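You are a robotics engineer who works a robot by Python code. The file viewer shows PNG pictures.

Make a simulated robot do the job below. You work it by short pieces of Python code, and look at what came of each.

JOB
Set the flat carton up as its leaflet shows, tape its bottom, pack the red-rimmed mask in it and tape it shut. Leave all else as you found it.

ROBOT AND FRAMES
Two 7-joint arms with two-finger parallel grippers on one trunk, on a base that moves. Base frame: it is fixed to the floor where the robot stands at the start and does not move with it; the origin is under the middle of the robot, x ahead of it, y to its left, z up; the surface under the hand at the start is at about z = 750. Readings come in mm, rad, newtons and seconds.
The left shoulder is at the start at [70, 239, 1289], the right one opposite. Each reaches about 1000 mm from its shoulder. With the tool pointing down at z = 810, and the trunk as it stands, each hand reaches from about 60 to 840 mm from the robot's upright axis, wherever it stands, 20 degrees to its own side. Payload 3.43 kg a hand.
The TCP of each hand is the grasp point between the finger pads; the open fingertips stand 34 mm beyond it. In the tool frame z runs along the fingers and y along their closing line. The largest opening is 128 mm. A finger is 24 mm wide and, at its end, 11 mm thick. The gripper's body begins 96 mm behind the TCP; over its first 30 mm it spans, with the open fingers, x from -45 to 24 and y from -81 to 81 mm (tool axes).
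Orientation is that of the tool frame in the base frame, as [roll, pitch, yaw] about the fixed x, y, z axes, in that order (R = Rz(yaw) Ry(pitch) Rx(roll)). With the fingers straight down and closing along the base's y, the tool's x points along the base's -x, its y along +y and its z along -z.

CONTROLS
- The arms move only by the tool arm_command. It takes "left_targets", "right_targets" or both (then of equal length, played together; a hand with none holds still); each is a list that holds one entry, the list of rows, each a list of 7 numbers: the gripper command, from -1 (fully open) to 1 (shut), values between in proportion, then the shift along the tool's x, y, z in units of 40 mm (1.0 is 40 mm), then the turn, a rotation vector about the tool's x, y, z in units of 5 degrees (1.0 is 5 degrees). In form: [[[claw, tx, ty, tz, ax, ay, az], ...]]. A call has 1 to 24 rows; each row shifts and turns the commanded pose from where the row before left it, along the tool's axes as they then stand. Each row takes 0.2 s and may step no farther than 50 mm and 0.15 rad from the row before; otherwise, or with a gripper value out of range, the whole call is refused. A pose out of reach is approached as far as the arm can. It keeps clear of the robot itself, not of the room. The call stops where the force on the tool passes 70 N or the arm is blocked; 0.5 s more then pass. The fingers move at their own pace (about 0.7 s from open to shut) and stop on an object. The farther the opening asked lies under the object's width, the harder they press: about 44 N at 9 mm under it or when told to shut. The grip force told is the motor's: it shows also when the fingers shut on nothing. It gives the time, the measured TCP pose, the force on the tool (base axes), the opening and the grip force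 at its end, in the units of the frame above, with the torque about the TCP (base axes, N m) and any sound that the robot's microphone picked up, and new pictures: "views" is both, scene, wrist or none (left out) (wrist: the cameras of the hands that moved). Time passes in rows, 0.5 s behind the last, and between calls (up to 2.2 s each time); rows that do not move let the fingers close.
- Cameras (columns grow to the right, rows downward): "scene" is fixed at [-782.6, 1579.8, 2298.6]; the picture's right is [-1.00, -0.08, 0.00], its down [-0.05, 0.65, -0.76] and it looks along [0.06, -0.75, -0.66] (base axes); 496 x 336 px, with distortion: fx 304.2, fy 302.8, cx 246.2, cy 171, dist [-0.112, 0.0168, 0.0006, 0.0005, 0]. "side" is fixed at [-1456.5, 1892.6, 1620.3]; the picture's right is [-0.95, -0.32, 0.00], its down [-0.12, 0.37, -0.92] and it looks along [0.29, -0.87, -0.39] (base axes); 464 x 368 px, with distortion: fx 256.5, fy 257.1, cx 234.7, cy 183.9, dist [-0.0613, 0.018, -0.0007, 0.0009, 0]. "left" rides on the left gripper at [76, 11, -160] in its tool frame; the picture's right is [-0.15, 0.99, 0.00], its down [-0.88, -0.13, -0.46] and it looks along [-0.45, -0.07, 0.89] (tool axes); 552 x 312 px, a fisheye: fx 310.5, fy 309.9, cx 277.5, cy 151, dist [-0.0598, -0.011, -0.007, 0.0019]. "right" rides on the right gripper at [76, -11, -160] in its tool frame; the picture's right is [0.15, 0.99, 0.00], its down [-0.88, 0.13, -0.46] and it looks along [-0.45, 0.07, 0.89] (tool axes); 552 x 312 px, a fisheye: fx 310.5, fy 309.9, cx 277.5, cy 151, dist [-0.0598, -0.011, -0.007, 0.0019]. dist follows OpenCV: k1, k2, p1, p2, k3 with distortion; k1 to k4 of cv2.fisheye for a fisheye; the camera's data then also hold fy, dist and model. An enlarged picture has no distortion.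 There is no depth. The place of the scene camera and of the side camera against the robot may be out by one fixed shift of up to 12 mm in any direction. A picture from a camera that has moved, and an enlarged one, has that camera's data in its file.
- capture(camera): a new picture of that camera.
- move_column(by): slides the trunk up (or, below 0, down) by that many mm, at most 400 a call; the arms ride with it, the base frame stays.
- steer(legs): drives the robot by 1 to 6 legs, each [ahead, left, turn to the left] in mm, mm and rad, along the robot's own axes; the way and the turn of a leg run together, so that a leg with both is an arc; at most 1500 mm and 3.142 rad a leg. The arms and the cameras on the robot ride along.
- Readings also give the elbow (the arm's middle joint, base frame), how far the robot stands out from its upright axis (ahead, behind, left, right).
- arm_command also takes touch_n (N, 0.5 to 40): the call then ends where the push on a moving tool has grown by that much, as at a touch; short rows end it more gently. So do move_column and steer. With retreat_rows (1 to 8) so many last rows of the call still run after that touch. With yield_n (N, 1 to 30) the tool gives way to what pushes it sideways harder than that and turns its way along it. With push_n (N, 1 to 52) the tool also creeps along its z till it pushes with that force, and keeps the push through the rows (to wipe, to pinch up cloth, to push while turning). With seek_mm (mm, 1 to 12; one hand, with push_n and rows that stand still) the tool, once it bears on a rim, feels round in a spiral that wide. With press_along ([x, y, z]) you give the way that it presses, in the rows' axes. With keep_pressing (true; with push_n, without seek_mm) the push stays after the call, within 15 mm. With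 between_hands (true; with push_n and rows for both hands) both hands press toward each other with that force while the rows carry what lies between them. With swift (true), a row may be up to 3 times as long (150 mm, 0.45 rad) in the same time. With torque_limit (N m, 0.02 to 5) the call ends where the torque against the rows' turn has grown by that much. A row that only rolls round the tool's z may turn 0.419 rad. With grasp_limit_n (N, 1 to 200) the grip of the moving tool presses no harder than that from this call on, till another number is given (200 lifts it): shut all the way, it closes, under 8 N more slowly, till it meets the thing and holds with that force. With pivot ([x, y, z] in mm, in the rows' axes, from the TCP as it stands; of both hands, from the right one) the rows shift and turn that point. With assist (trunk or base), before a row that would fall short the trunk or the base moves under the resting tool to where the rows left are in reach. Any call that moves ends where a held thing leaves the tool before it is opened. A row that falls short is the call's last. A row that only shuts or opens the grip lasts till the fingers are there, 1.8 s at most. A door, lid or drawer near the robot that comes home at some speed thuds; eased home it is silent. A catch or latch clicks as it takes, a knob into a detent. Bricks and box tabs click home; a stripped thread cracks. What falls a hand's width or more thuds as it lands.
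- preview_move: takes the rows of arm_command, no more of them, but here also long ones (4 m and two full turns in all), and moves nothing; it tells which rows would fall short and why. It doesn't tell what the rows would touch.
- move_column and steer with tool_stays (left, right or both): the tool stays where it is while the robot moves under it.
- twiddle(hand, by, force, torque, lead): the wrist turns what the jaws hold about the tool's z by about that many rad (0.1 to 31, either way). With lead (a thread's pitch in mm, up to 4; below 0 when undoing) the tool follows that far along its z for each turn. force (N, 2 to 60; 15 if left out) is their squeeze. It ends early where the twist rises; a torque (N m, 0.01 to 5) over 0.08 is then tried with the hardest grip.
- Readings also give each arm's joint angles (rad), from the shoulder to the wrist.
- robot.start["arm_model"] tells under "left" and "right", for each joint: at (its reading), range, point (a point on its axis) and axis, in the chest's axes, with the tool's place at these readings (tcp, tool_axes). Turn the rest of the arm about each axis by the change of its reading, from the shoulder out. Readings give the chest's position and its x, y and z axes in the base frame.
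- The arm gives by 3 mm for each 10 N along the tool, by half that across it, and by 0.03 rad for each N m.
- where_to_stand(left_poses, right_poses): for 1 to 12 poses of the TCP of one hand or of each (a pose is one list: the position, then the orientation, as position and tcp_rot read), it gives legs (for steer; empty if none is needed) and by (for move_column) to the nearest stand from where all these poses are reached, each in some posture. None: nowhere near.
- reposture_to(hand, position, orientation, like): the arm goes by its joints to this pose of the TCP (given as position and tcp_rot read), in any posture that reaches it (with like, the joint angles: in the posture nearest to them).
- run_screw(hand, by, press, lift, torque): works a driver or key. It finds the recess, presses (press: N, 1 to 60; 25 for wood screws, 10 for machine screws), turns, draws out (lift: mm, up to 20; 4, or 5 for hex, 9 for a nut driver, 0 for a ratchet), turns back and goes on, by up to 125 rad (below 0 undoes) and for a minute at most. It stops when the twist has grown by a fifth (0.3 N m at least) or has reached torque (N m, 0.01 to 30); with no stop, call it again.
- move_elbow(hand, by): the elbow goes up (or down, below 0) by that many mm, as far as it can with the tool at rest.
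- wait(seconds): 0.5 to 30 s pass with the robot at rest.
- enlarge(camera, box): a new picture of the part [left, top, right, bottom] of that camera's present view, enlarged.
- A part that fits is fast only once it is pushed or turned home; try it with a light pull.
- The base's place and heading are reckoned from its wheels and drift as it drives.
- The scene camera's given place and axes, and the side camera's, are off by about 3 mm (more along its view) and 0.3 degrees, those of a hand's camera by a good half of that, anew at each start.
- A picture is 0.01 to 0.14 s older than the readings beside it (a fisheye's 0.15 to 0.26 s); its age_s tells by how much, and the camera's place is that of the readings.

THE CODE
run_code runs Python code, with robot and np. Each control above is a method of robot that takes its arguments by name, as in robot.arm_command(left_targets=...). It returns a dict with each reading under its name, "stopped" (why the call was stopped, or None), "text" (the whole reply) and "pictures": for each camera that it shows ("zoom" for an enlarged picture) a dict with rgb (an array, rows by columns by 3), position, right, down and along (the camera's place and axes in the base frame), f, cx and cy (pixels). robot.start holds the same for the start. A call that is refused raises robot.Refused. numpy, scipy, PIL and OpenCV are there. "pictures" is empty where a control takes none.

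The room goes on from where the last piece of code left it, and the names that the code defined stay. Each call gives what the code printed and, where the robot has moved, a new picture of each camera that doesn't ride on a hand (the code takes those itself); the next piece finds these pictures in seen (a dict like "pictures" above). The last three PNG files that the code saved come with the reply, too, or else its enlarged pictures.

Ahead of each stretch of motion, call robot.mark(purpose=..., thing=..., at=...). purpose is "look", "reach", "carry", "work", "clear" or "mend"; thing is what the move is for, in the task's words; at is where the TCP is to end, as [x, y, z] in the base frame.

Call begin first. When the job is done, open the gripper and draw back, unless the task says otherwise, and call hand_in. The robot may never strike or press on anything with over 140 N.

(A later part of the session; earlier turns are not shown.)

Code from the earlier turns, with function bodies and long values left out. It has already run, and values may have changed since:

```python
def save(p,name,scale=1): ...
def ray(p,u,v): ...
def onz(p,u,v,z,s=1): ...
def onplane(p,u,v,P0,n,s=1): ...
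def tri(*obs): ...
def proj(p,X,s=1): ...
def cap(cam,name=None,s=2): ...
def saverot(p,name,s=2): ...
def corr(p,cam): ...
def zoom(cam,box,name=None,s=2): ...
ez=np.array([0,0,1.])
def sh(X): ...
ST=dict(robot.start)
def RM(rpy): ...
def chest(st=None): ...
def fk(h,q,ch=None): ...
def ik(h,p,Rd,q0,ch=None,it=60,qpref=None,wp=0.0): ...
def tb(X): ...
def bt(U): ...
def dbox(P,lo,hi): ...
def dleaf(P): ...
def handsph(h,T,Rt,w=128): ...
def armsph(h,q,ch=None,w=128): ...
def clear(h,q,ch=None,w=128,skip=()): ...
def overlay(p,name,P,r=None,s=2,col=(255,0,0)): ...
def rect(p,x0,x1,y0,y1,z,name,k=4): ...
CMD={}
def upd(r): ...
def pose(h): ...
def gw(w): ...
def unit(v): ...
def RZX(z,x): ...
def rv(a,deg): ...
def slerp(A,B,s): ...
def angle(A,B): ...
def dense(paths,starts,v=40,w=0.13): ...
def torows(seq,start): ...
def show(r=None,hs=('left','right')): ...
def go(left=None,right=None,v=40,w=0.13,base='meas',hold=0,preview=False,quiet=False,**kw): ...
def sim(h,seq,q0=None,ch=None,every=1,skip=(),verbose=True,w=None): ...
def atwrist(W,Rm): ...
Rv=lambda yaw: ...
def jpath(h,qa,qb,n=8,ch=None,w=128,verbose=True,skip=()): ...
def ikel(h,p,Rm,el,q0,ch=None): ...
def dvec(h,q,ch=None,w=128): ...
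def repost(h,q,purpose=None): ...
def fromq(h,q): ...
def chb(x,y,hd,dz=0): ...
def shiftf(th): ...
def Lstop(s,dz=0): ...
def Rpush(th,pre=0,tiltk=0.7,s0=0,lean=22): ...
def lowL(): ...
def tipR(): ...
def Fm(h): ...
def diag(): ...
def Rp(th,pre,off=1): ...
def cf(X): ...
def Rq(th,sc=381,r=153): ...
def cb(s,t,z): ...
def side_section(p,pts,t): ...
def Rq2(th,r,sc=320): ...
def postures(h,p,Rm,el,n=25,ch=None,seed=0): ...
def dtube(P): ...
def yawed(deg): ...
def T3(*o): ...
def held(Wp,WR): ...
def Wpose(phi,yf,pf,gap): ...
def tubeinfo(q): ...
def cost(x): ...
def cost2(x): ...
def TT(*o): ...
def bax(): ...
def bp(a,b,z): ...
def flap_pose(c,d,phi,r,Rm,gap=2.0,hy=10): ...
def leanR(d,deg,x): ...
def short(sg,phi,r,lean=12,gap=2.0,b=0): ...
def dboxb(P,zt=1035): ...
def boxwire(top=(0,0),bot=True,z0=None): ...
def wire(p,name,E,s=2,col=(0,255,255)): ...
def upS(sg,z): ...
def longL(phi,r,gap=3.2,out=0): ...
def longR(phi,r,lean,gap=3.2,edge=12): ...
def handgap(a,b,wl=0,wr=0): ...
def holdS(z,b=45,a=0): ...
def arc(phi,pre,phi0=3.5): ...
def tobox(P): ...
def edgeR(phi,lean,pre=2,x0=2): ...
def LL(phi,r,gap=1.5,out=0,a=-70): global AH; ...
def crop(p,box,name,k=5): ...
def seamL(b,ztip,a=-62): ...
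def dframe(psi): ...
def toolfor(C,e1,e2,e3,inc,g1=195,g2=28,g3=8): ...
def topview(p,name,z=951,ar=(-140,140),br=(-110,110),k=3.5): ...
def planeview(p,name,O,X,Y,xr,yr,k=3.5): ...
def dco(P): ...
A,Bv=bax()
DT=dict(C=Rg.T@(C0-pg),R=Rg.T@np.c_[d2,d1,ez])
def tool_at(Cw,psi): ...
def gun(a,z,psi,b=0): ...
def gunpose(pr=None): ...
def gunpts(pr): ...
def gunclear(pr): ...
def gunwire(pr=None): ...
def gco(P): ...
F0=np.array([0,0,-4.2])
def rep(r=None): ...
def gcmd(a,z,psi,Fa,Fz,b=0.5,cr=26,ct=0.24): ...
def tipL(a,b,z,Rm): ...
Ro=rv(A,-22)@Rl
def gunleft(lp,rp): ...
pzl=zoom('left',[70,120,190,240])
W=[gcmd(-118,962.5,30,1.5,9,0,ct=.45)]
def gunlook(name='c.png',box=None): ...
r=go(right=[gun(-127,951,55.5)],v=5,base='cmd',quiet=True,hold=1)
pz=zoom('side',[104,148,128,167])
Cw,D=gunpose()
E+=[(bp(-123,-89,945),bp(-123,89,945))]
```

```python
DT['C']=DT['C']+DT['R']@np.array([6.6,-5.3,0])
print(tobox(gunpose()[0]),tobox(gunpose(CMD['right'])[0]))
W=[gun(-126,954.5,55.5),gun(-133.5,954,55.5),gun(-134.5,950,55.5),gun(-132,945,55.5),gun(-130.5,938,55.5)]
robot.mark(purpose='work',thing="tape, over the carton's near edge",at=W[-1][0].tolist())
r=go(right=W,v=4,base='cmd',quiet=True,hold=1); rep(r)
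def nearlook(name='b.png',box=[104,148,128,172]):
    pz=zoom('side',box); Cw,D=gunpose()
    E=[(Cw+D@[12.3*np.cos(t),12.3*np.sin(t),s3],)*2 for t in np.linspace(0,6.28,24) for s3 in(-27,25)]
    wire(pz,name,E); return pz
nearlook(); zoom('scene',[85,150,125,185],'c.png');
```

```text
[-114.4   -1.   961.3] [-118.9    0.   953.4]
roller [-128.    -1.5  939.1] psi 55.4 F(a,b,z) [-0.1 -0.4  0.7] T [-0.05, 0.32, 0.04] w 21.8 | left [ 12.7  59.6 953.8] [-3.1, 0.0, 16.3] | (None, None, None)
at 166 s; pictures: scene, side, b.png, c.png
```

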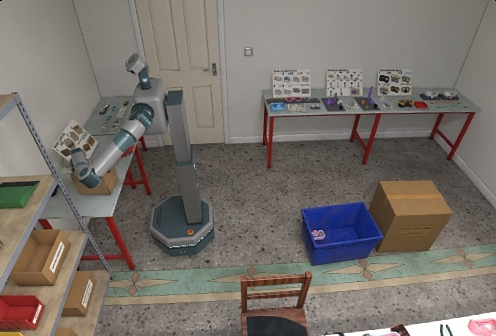

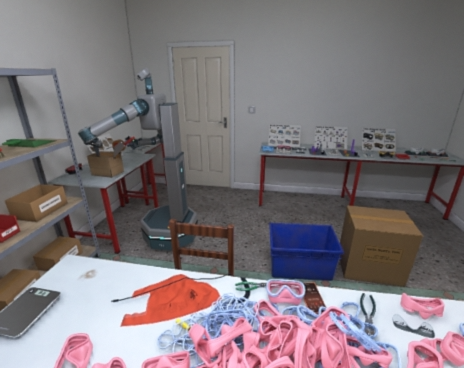

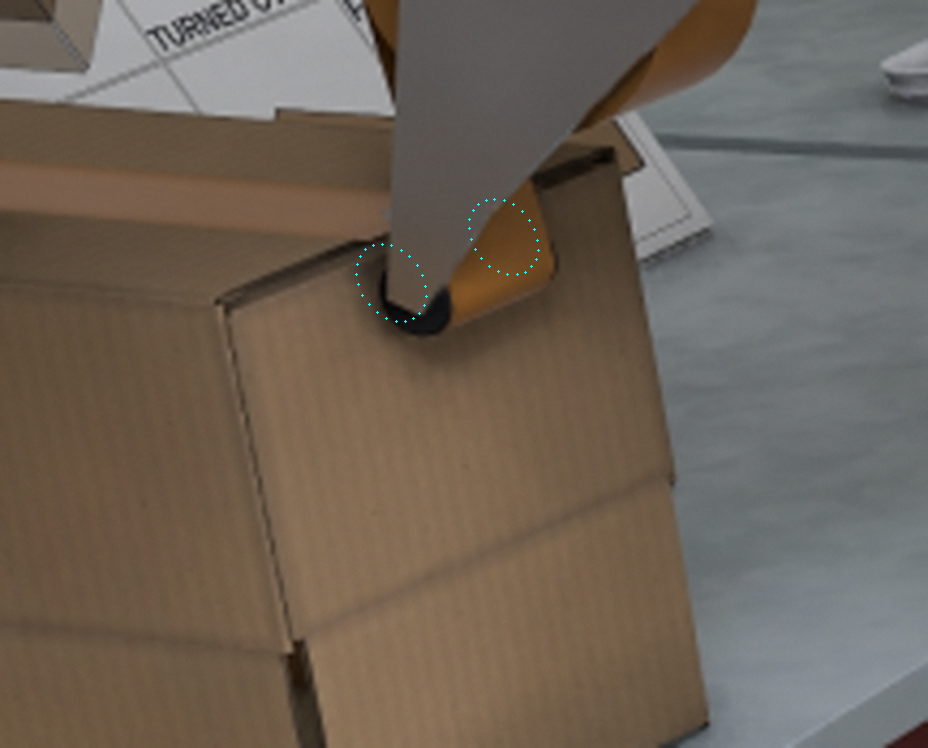

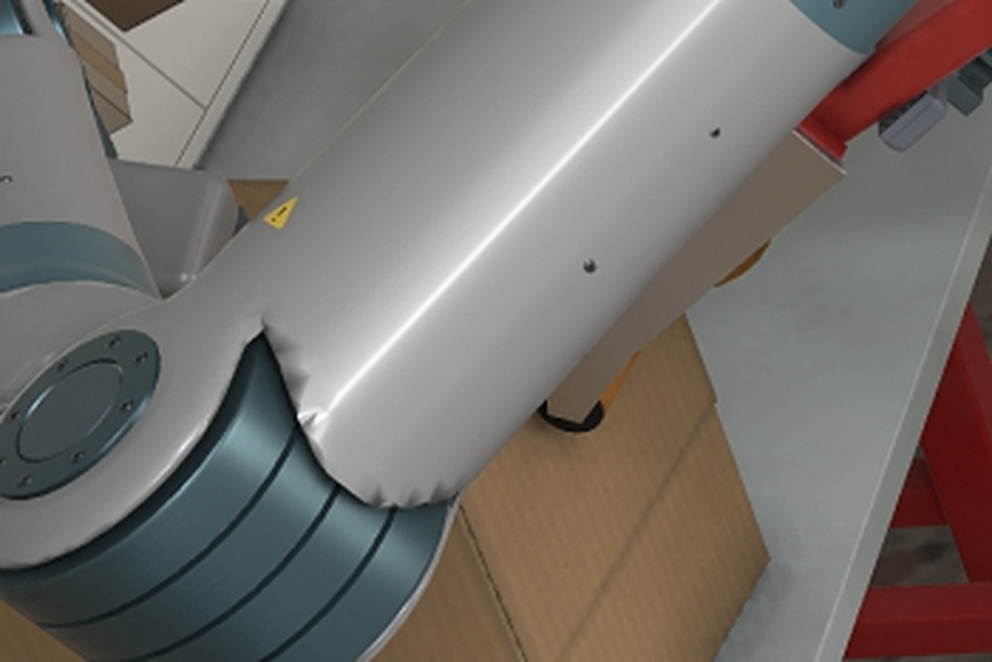

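```python
DT['C']=DT['C']-DT['R']@np.array([6.6,-5.3,0])
print(tobox(gunpose()[0]),tobox(gunpose(CMD['right'])[0]))
robot.mark(purpose='work',thing="tape, down the carton's near wall",at=gun(-132,893,56)[0].tolist())
r=go(right=[gun(-132,936,55.5,1),gun(-132,930,55.5,1)],v=4,base='cmd',quiet=True,hold=1); rep(r)
nearlook();
```

```text
[-136.1   -1.5  936.6] [-138.6    0.   935.6]
roller [-134.3    0.3  928.9] psi 54.6 F(a,b,z) [-5.4  0.5  0.4] T [-0.1, 0.89, 0.03] w 21.8 | left [ 12.6  59.  953.5] [-0.7, 0.4, 15.5] | (None, 'rip', None)
at 167 s; pictures: scene, side, b.png
```

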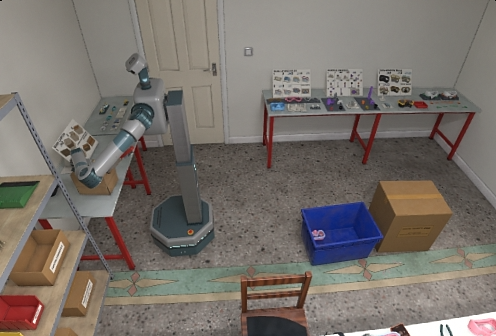

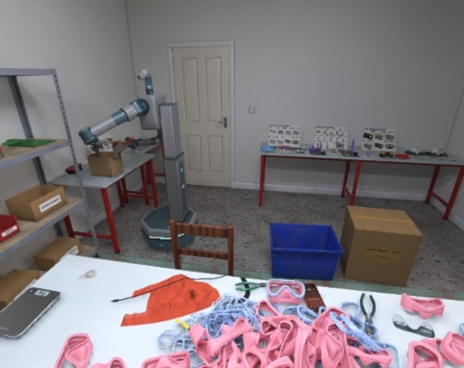

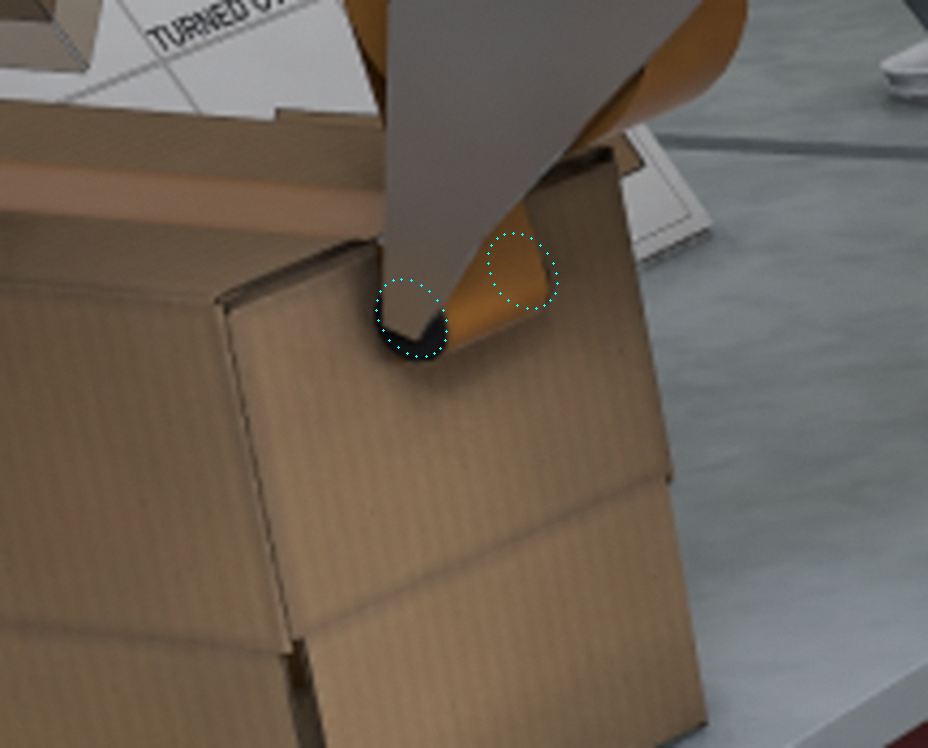

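```python
e1_,e2_,e3_=dframe(27.8); Cq=bp(-106,-0.4,963.3)
def gq(u,v,b): 
    P=onplane(pzl,u,v,bp(0,b,0),Bv,2); return np.round([(P-Cq)@e2_,(P-Cq)@e1_],1)
for b in (31,33):
    print(b,'plate corners',gq(567,638,b),gq(682,598,b),'trail edge',gq(748,795,b),gq(778,888,b))
for b in (25,27,29):
    print(b,'blade root',gq(750,790,b),'bend',gq(765,783,b),'tip',gq(817,781,b),'roller rim',gq(690,554,b),gq(527,690,b),gq(757,620,b))
```

```text
31 plate corners [-8.4  1.6] [ 1.4 -5. ] trail edge [20.  15.3] [27.7 23.9]
33 plate corners [-6.7  2.5] [ 2.9 -3.9] trail edge [21.3 16.1] [29.  24.6]
25 blade root [16.  12.3] bend [17.1 11.3] tip [22.4 10.2] roller rim [ -5.4 -13.7] [-14.1   5.3] [ 6.6 -6.8]
27 blade root [17.3 13.1] bend [18.4 12.2] tip [23.7 11.1] roller rim [ -3.8 -12.6] [-12.4   6.2] [ 8.  -5.8]
29 blade root [18.6 13.9] bend [19.8 13. ] tip [24.9 11.9] roller rim [ -2.3 -11.5] [-10.8   7.1] [ 9.5 -4.7]
at 167 s; pictures: none, as the robot has not moved
```

```python
r=go(right=[gun(-131.5,905,55.5,1.2),gun(-131.5,877,54,1.2)],v=8,base='cmd',quiet=True,hold=1); rep(r)
nearlook(); zoom('scene',[85,150,125,190],'c.png');
```

```text
roller [-134.3    0.7  874.3] psi 53.1 F(a,b,z) [-3.9  0.7  0.6] T [-0.11, 0.91, 0.05] w 21.8 | left [ 12.7  59.  953.5] [0.0, -0.2, 15.8] | (None, 'rip', None)
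at 169 s; pictures: scene, side, b.png, c.png
```

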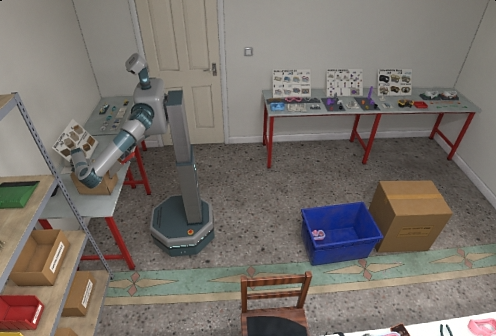

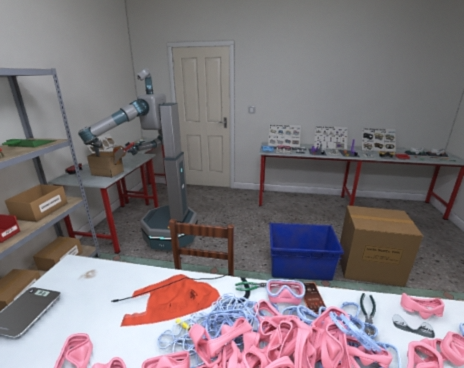

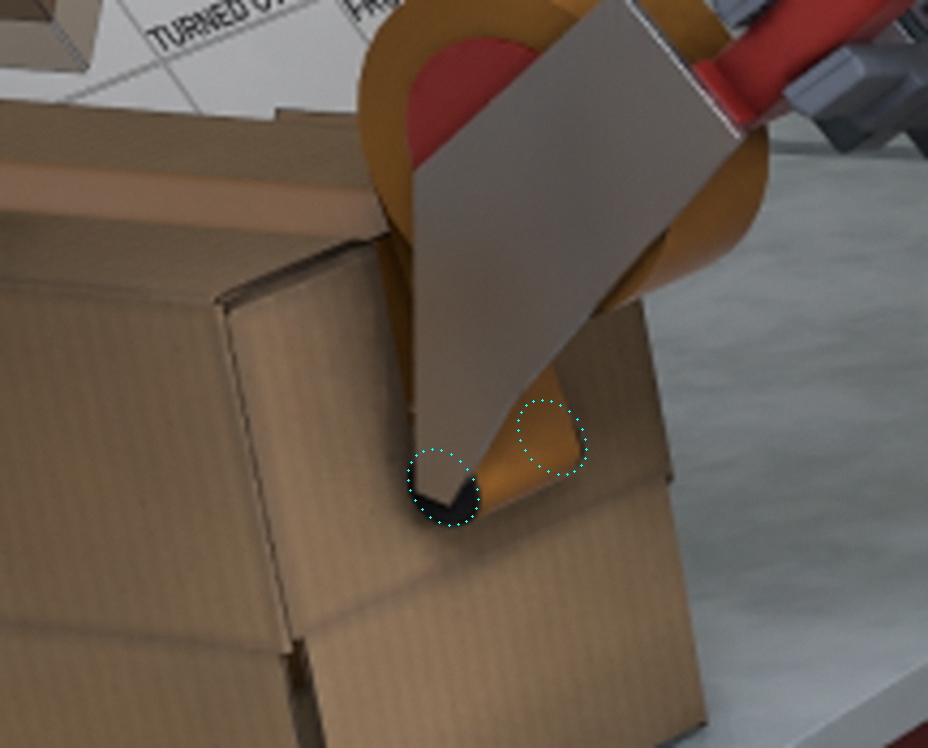

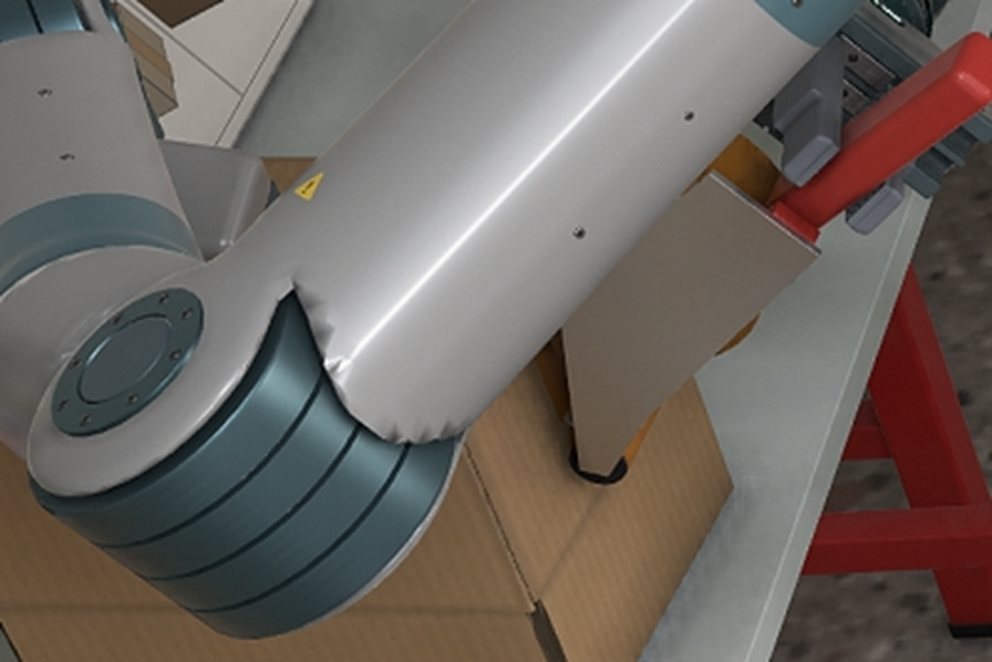

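```python
robot.mark(purpose='work',thing="tape, cut on the blade",at=gun(-130,877,40)[0].tolist())
for ps,a_ in ((46,-130.5),(41,-129.5)):
    r=go(right=[gun(a_,877,ps,1.2)],v=10,w=0.04,base='cmd',quiet=True); rep(r)
    if r.get('heard') and r.get('heard')!='rip': break
nearlook(); zoom('scene',[85,150,125,190],'c.png');
```

```text
roller [-132.1    0.3  874.9] psi 45.3 F(a,b,z) [-4.3 -0.1  0.1] T [-0.12, 0.88, -0.05] w 21.8 | left [ 12.7  58.2 952.7] [0.0, -0.2, 15.1] | (None, None, None)
roller [-134.9   -2.   876.1] psi 40.2 F(a,b,z) [-10.4  -1.6   3.9] T [-0.34, 0.84, -0.33] w 21.8 | left [ 15.4  59.6 953.5] [5.4, 1.9, 14.5] | (None, None, None)
at 171 s; pictures: scene, side, b.png, c.png
```

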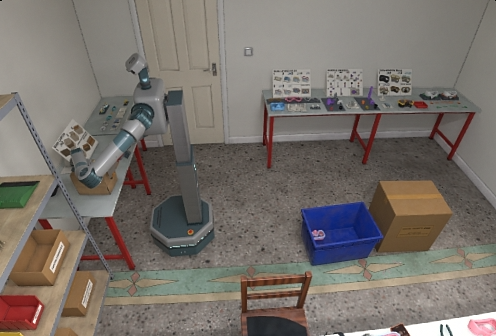

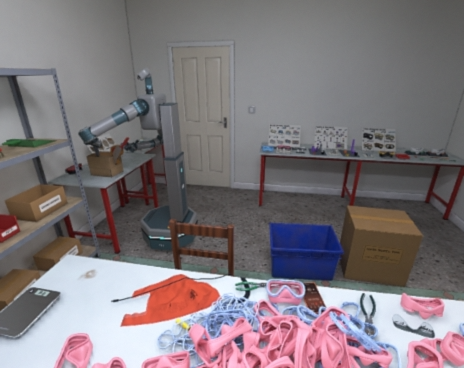

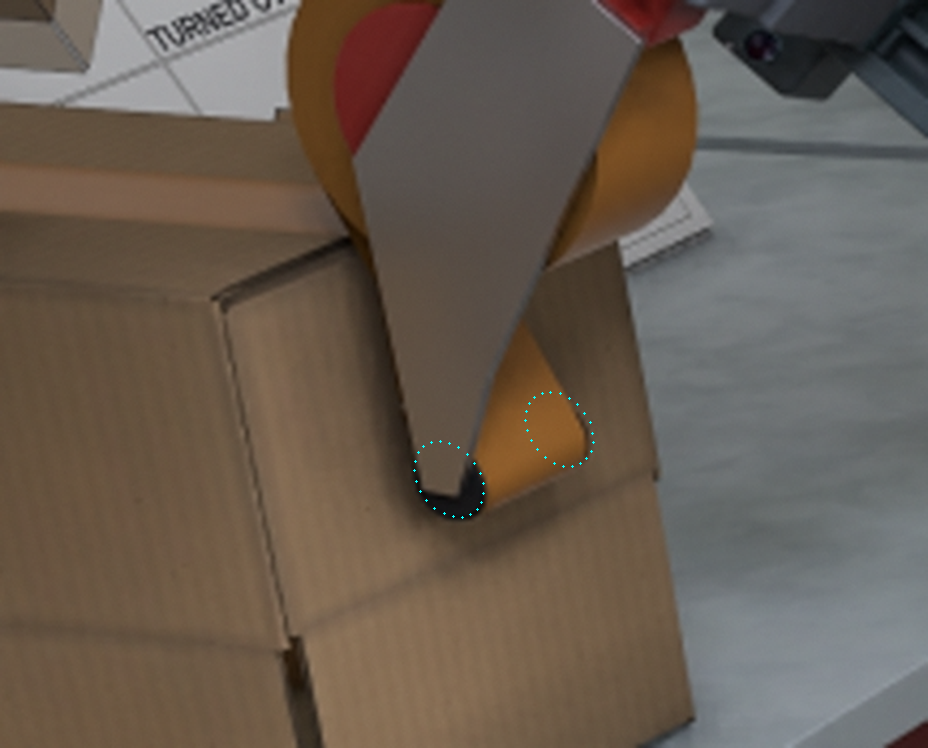

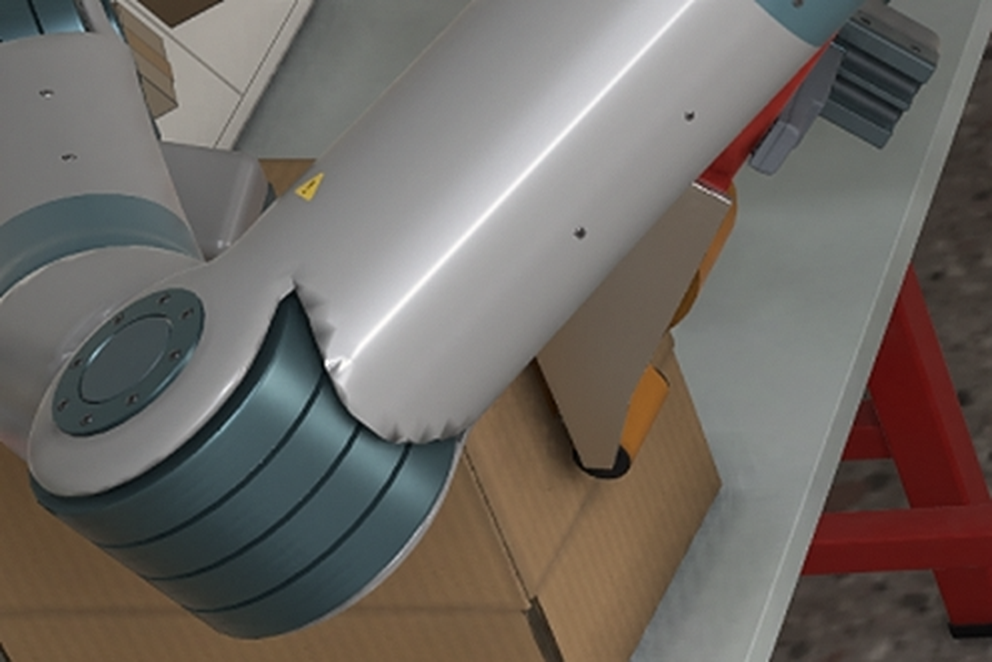

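```python
zoom('side',[110,154,122,166],'a.png'); zoom('scene',[100,168,116,182],'b.png'); gunlook('c.png'); print(r['text'][-300:])
```

```text
.698]
trunk travel left (down, up): [-869.0, 71.0]
robot x, y, heading: [-68.7, -131.7, 0.209]
stands out: [610.0, 299.0, 613.0, 464.0]
chest position: [-70.8, -127.4, 1388.5]
chest axes: [[0.9785, 0.206, -0.001], [-0.206, 0.9785, -0.0005], [0.0009, 0.0007, 1.0]]
stops so far: 1, the hardest at 75 N
at 171 s; pictures: a.png, b.png, c.png
```

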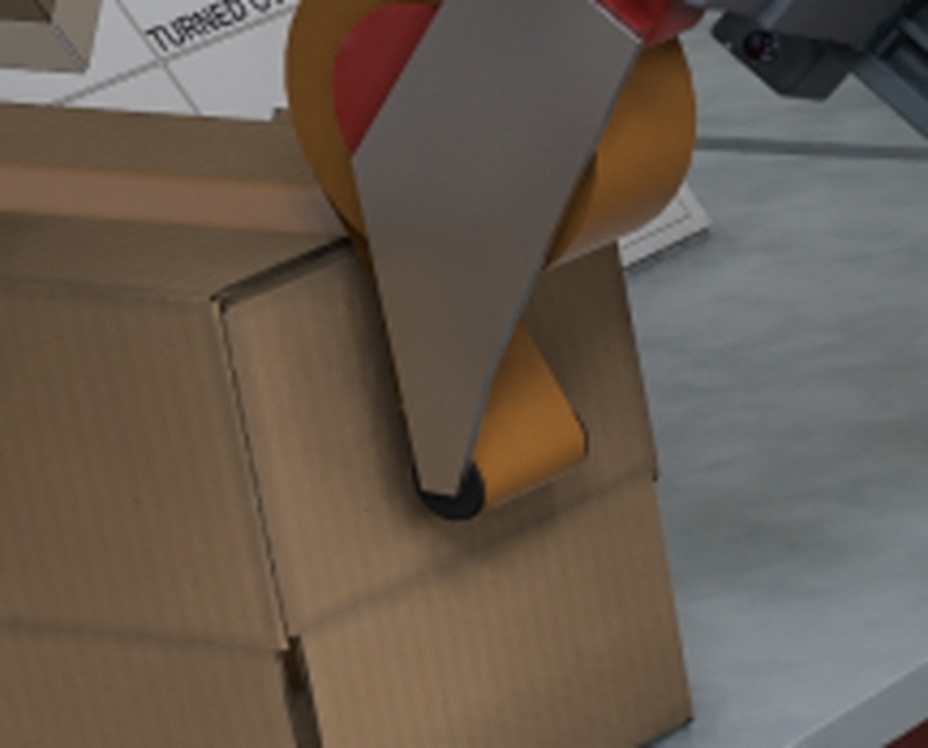

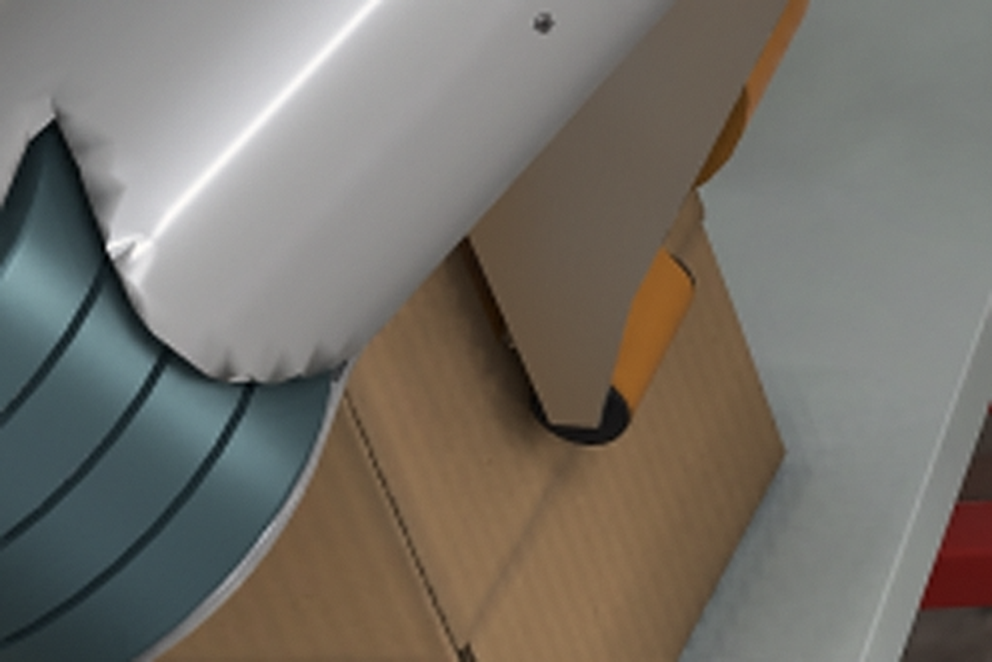

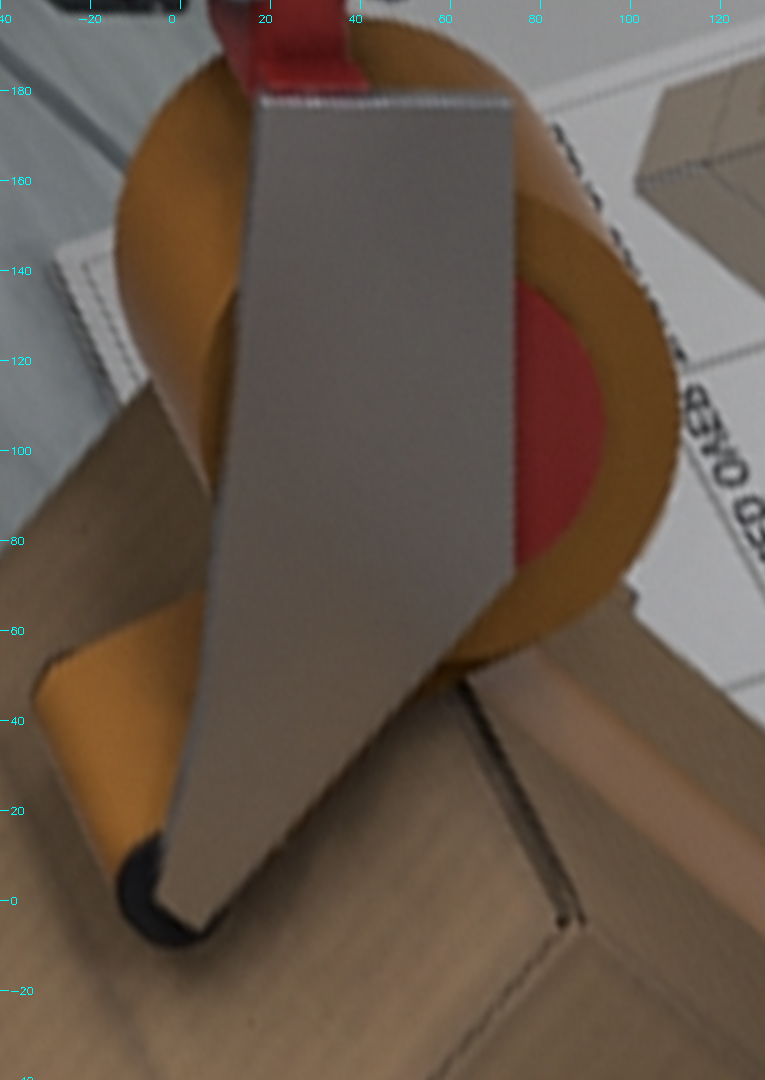

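```python
def contact(tg=None):
    Cw,D=gunpose(); A,Bv=bax(); p=pose('right')[0]
    com=Cw+D@np.array([42,105,-3]); Tg=np.cross((com-p)/1000,F0)
    F=np.array(ST['right_contact_force'])-F0; T=np.array(ST['right_torque'])-Tg
    Fa,Fz,Tb=F@A,F[2],T@Bv; ra=tobox(Cw)[0]+12-tobox(p)[0]
    return 'Tb %.2f line of action on wall z=%.0f'%(Tb,p[2]+(Tb*1000+ra*Fz)/Fa)
print(contact())
r=go(right=[gun(-135.5,878,44,1.2),gun(-135.5,890,43,1.2)],v=8,w=0.05,base='cmd',quiet=True); rep(r)
if not r.get('heard'):
    r=go(right=[gun(-129.5,890,41,1.2),gun(-128.5,890,38,1.2)],v=5,w=0.03,base='cmd',quiet=True,hold=1); rep(r); print(contact())
nearlook(); zoom('scene',[95,160,121,186],'c.png');
```

```text
Tb 0.58 line of action on wall z=945
roller [-132.6   -1.6  890.9] psi 43.2 F(a,b,z) [-0.2 -0.1  0.4] T [-0.08, 0.26, 0.03] w 21.8 | left [ 15.4  59.1 953.6] [2.5, 0.7, 15.5] | (None, None, None)
roller [-131.7   -0.7  890.5] psi 37.4 F(a,b,z) [-7.1  0.7  4.4] T [-0.13, 0.62, -0.06] w 21.8 | left [ 14.5  59.8 953.8] [5.0, 1.3, 12.4] | (None, 'snap', None)
Tb 0.36 line of action on wall z=946
at 174 s; pictures: scene, side, b.png, c.png
```

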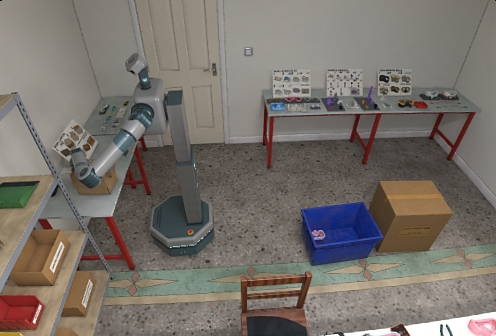

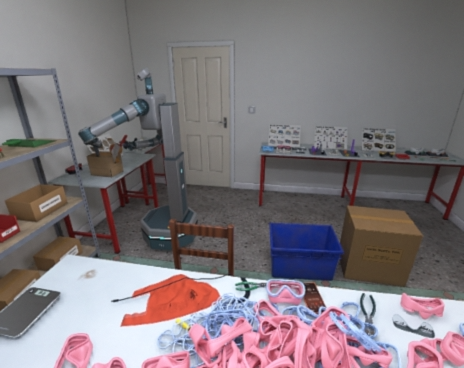

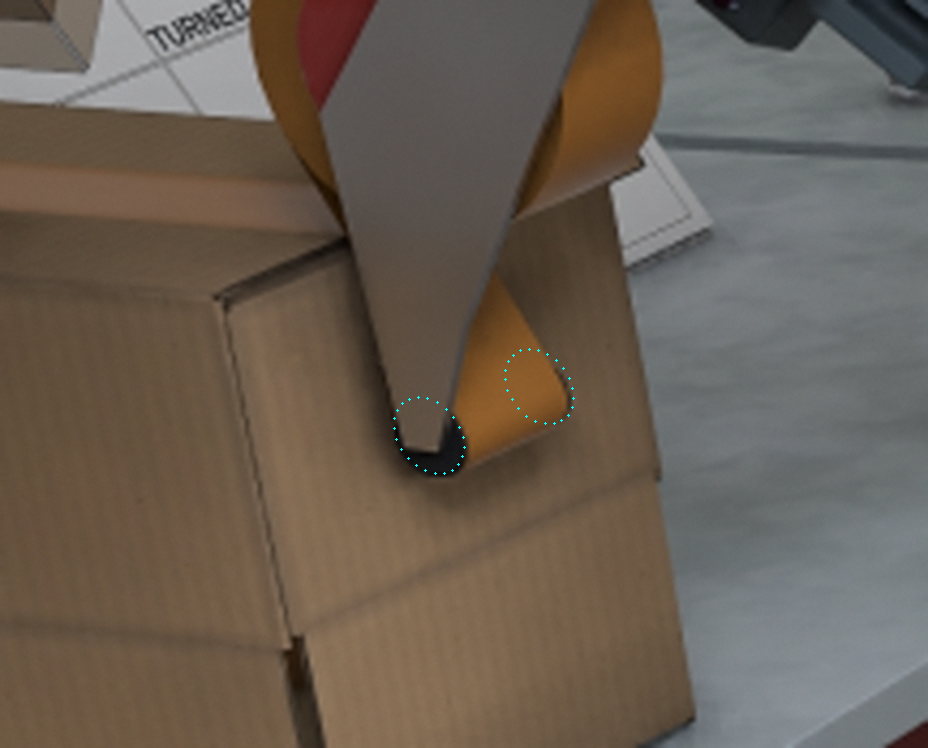

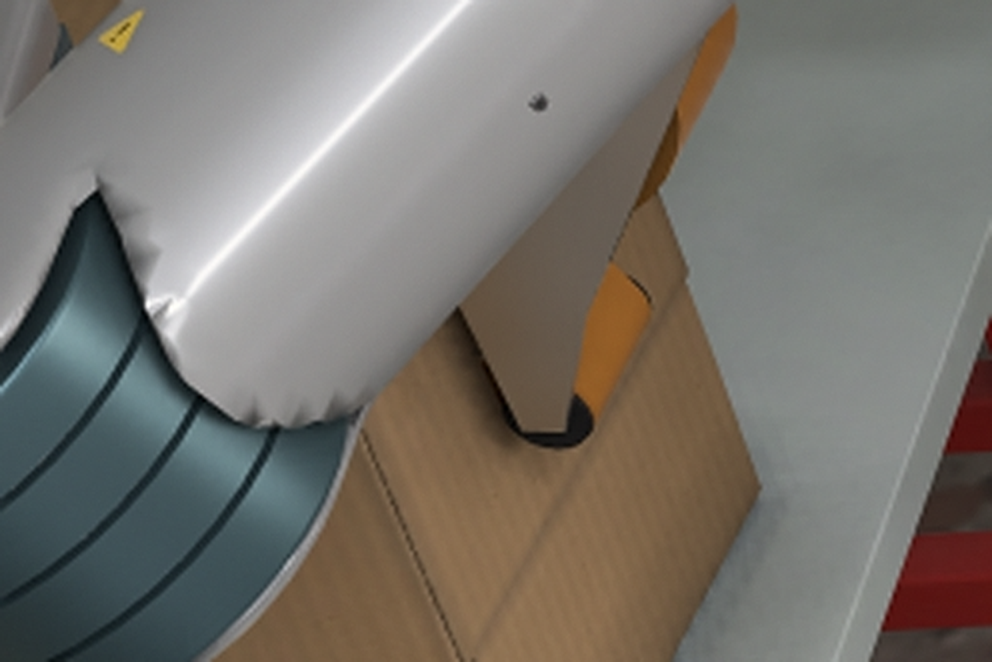

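```python
robot.mark(purpose='clear',thing="tape dispenser, off the carton",at=gun(-165,925,35,-50)[0].tolist())
r=go(right=[gun(-142,891,39,1.2),gun(-160,905,38,-15),gun(-165,935,33,-70)],v=[7,16,25],base='cmd',quiet=True); rep(r)
pz=zoom('side',[100,148,132,174],'a.png'); zoom('scene',[85,150,125,190],'b.png'); cap('left','c.png');
```

```text
roller [-163.2  -70.5  935.4] psi 33.2 F(a,b,z) [-0.3  0.  -0.2] T [-0.06, 0.21, 0.02] w 21.8 | left [ 14.5  59.6 953.7] [4.3, -0.5, 14.1] | (None, None, None)
at 176 s; pictures: scene, side, a.png, b.png, c.png
```

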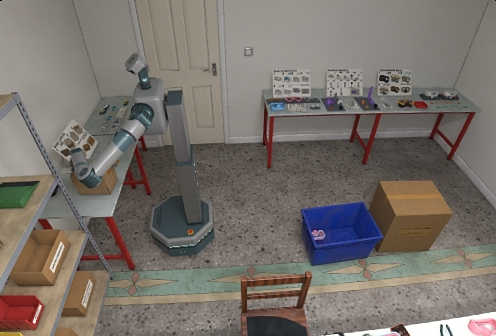

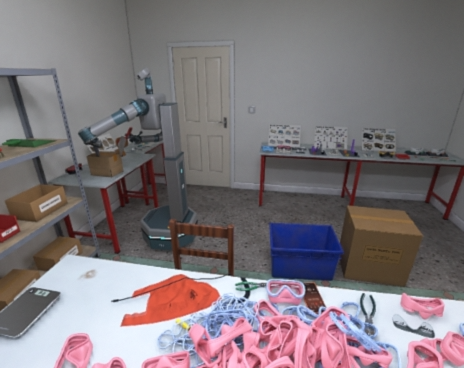

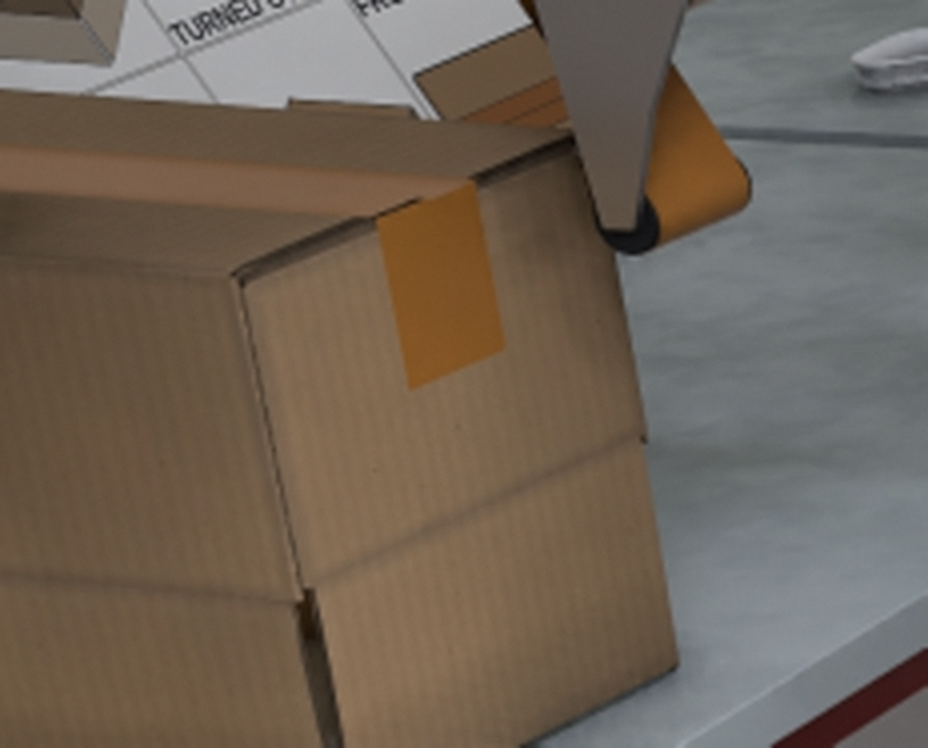

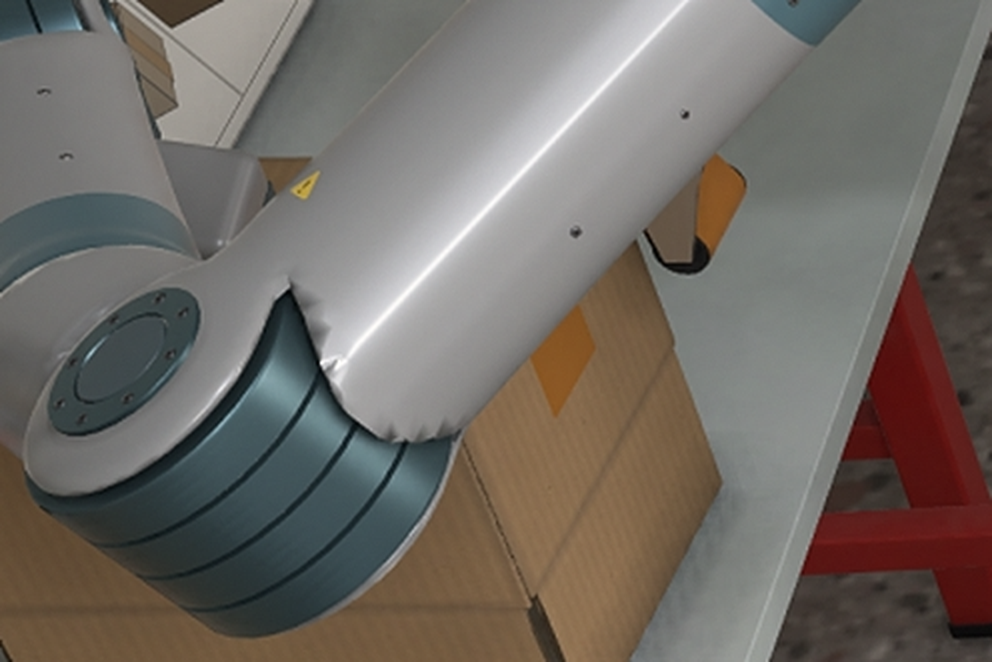

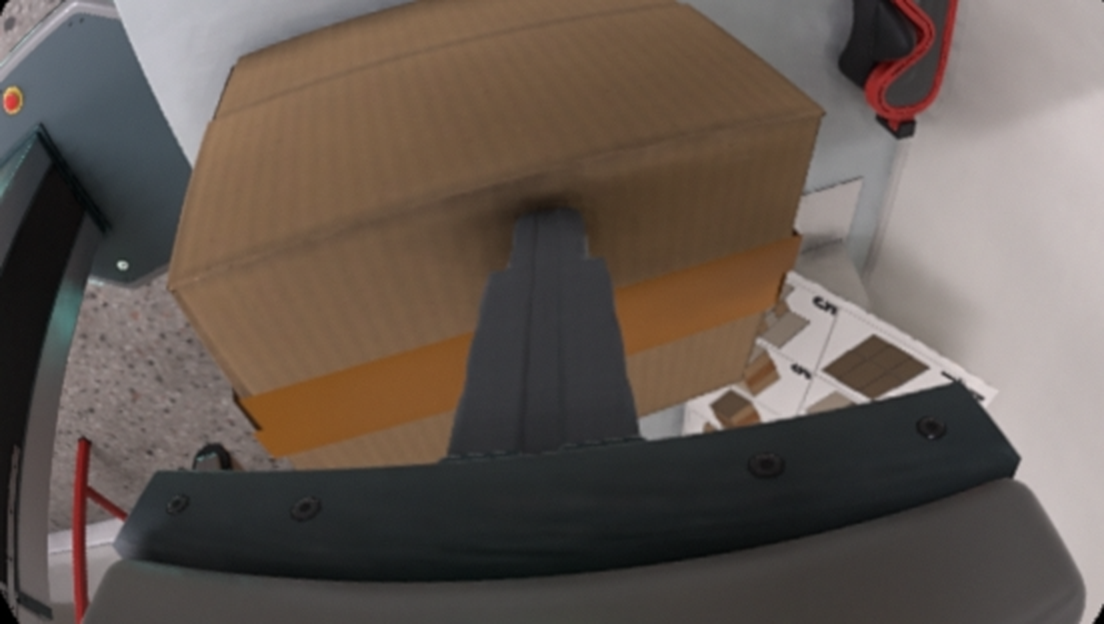

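```python
pS=zoom('side',[78,128,148,188],'a.png'); pC=zoom('scene',[62,135,132,205],'b.png')
print('tab end',tobox(onplane(pz,410,389,bp(-120,0,0),A,2)),tobox(onplane(pz,503,349,bp(-120,0,0),A,2)))
```

```text
tab end [-120.    21.2  893. ] [-120.   -25.3  892.8]
at 176 s; pictures: a.png, b.png
```

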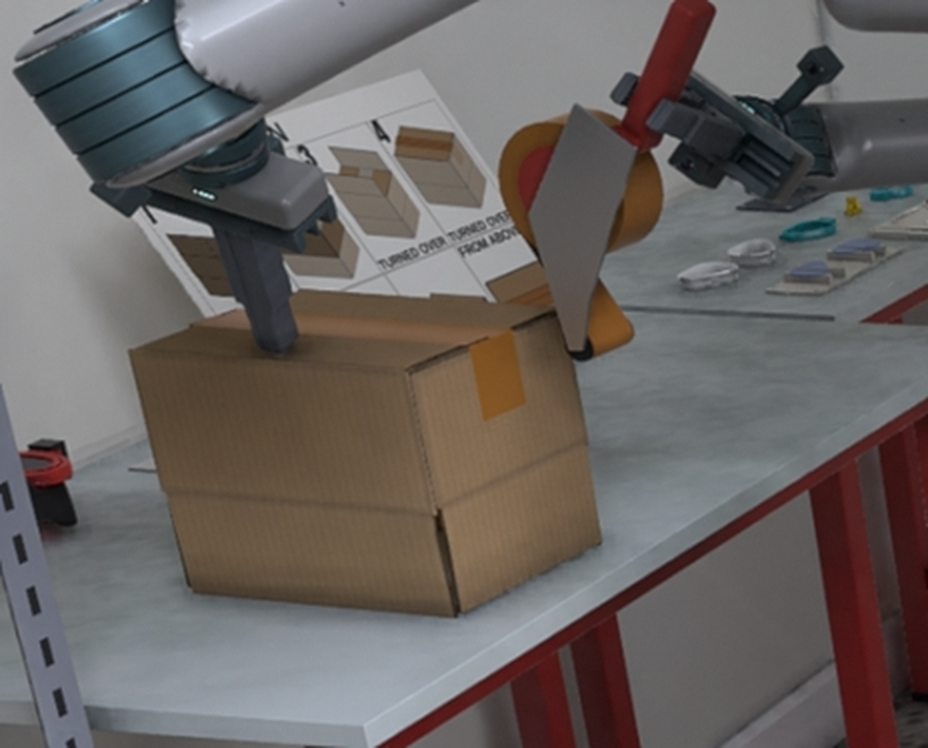

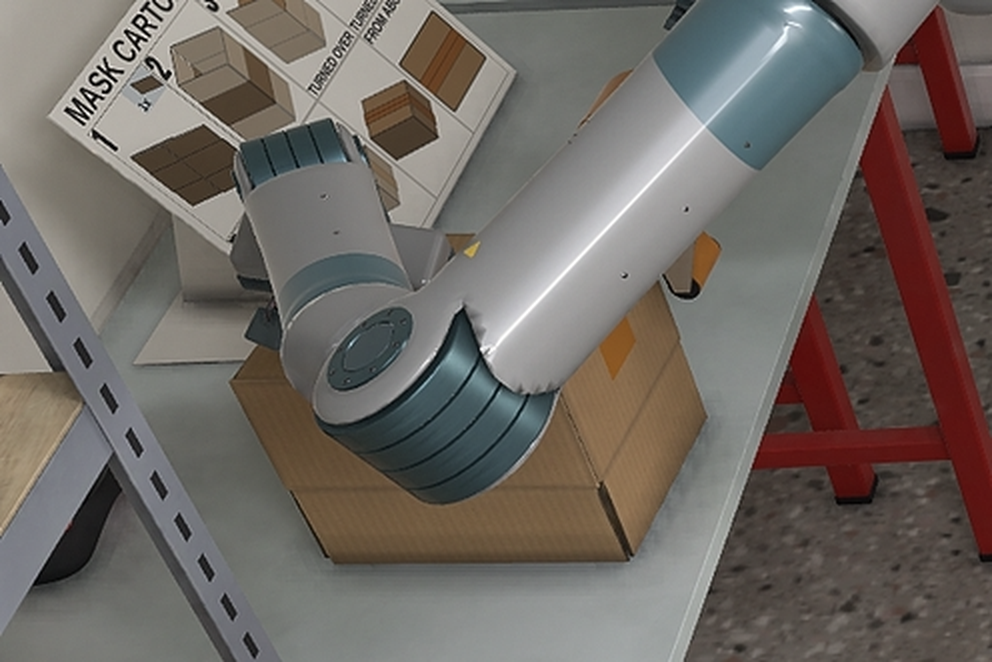

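```python
for nm,o in dict(nearleft=((pS,409,372,2),(pC,560,392,2)),farleft=((pS,131,351,2),(pC,230,381,2)),footNL=((pS,456,616,2),(pC,628,560,2)),footFL=((pS,194,592,2),(pC,331,561,2)),footNR=((pS,602,544,2),(pC,706,416,2))).items():
    X,e=tri(*o); print(nm,tobox(X),np.round(e,1),tobox(onz(*o[0][:3],951 if 'foot' not in nm else 750,2)),tobox(onz(*o[1][:3],951 if 'foot' not in nm else 750,2)))
qh=[0.8,0.94,-1.44,1.37,-1.43,0.91,-1.49]
def flipW(inc,xs,db=150,yaw=0):
    i=np.radians(inc); R0=RZX(A*np.cos(i)-ez*np.sin(i),xs*ez)
    tip=bp(-93,-86,778); P0=tip-34*R0[:,2]
    W=[(P0-70*A+[0,0,10],R0,0),(P0,R0,0)]
    for k,(ro,dz,f) in enumerate([(10,70,0),(45,190,.1),(90,235,.4),(135,250,.7),(170,200,.95),(180,145,1)]):
        Rr=rv(A,ro)@R0   # +ro about A
        W.append((tip+[0,0,dz]+Bv*db*f-34*Rr[:,2],Rr,0))
    return W
print('right side goes', rv(A,90)@(-Bv))
def runsim(h,W,q0,st,ch=None):
    seq=dense({h:W},{h:st},30,0.12)[h]; q=np.array(q0,float); worst=0
    for p,Rm,gg in seq:
        q,er1,er2=ik(h,p,Rm,q,ch); worst=max(worst,er1+300*er2)
        if any(np.linalg.norm(p-w_[0])<1e-6 and angle(Rm,w_[1])<1e-4 for w_ in W):
            pts=fk(h,q,ch)[2]; c=clear(h,q,ch,20); m=sorted(c.items(),key=lambda t:t[1][0])[:2]
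            print('  ',p.round(),'err %.0f'%worst,'elb',pts[3].round(),'wr',pts[5].round(),np.round(q,2).tolist(),m); worst=0
    return q
print(ST['chest position'],chb(-68.7,-131.7,np.degrees(.209),100)[0])
```

```text
nearleft [-128.7   98.8  953.7] [1.9 1.9] [-122.1   88.8  951. ] [-125.9   97.8  951. ]
farleft [127.5  85.8 947.2] [0.3 0.3] [116.8  95.7 951. ] [124.1  90.3 951. ]
footNL [-108.8   76.5  753. ] [0.1 0.1] [-103.1   70.   750. ] [-106.8   73.7  750. ]
footFL [127.9  79.8 750.8] [0.3 0.3] [129.7  77.7 750. ] [128.7  79.3 750. ]
footNR [-111.   -93.9  751.7] [0.4 0.4] [-107.6  -97.4  750. ] [-110.   -96.2  750. ]
right side goes [ 0. -0. -1.]
[-69.3, -128.3, 1389.1] [ -61.2 -126.  1387.5]
at 176 s; pictures: none, as the robot has not moved
```

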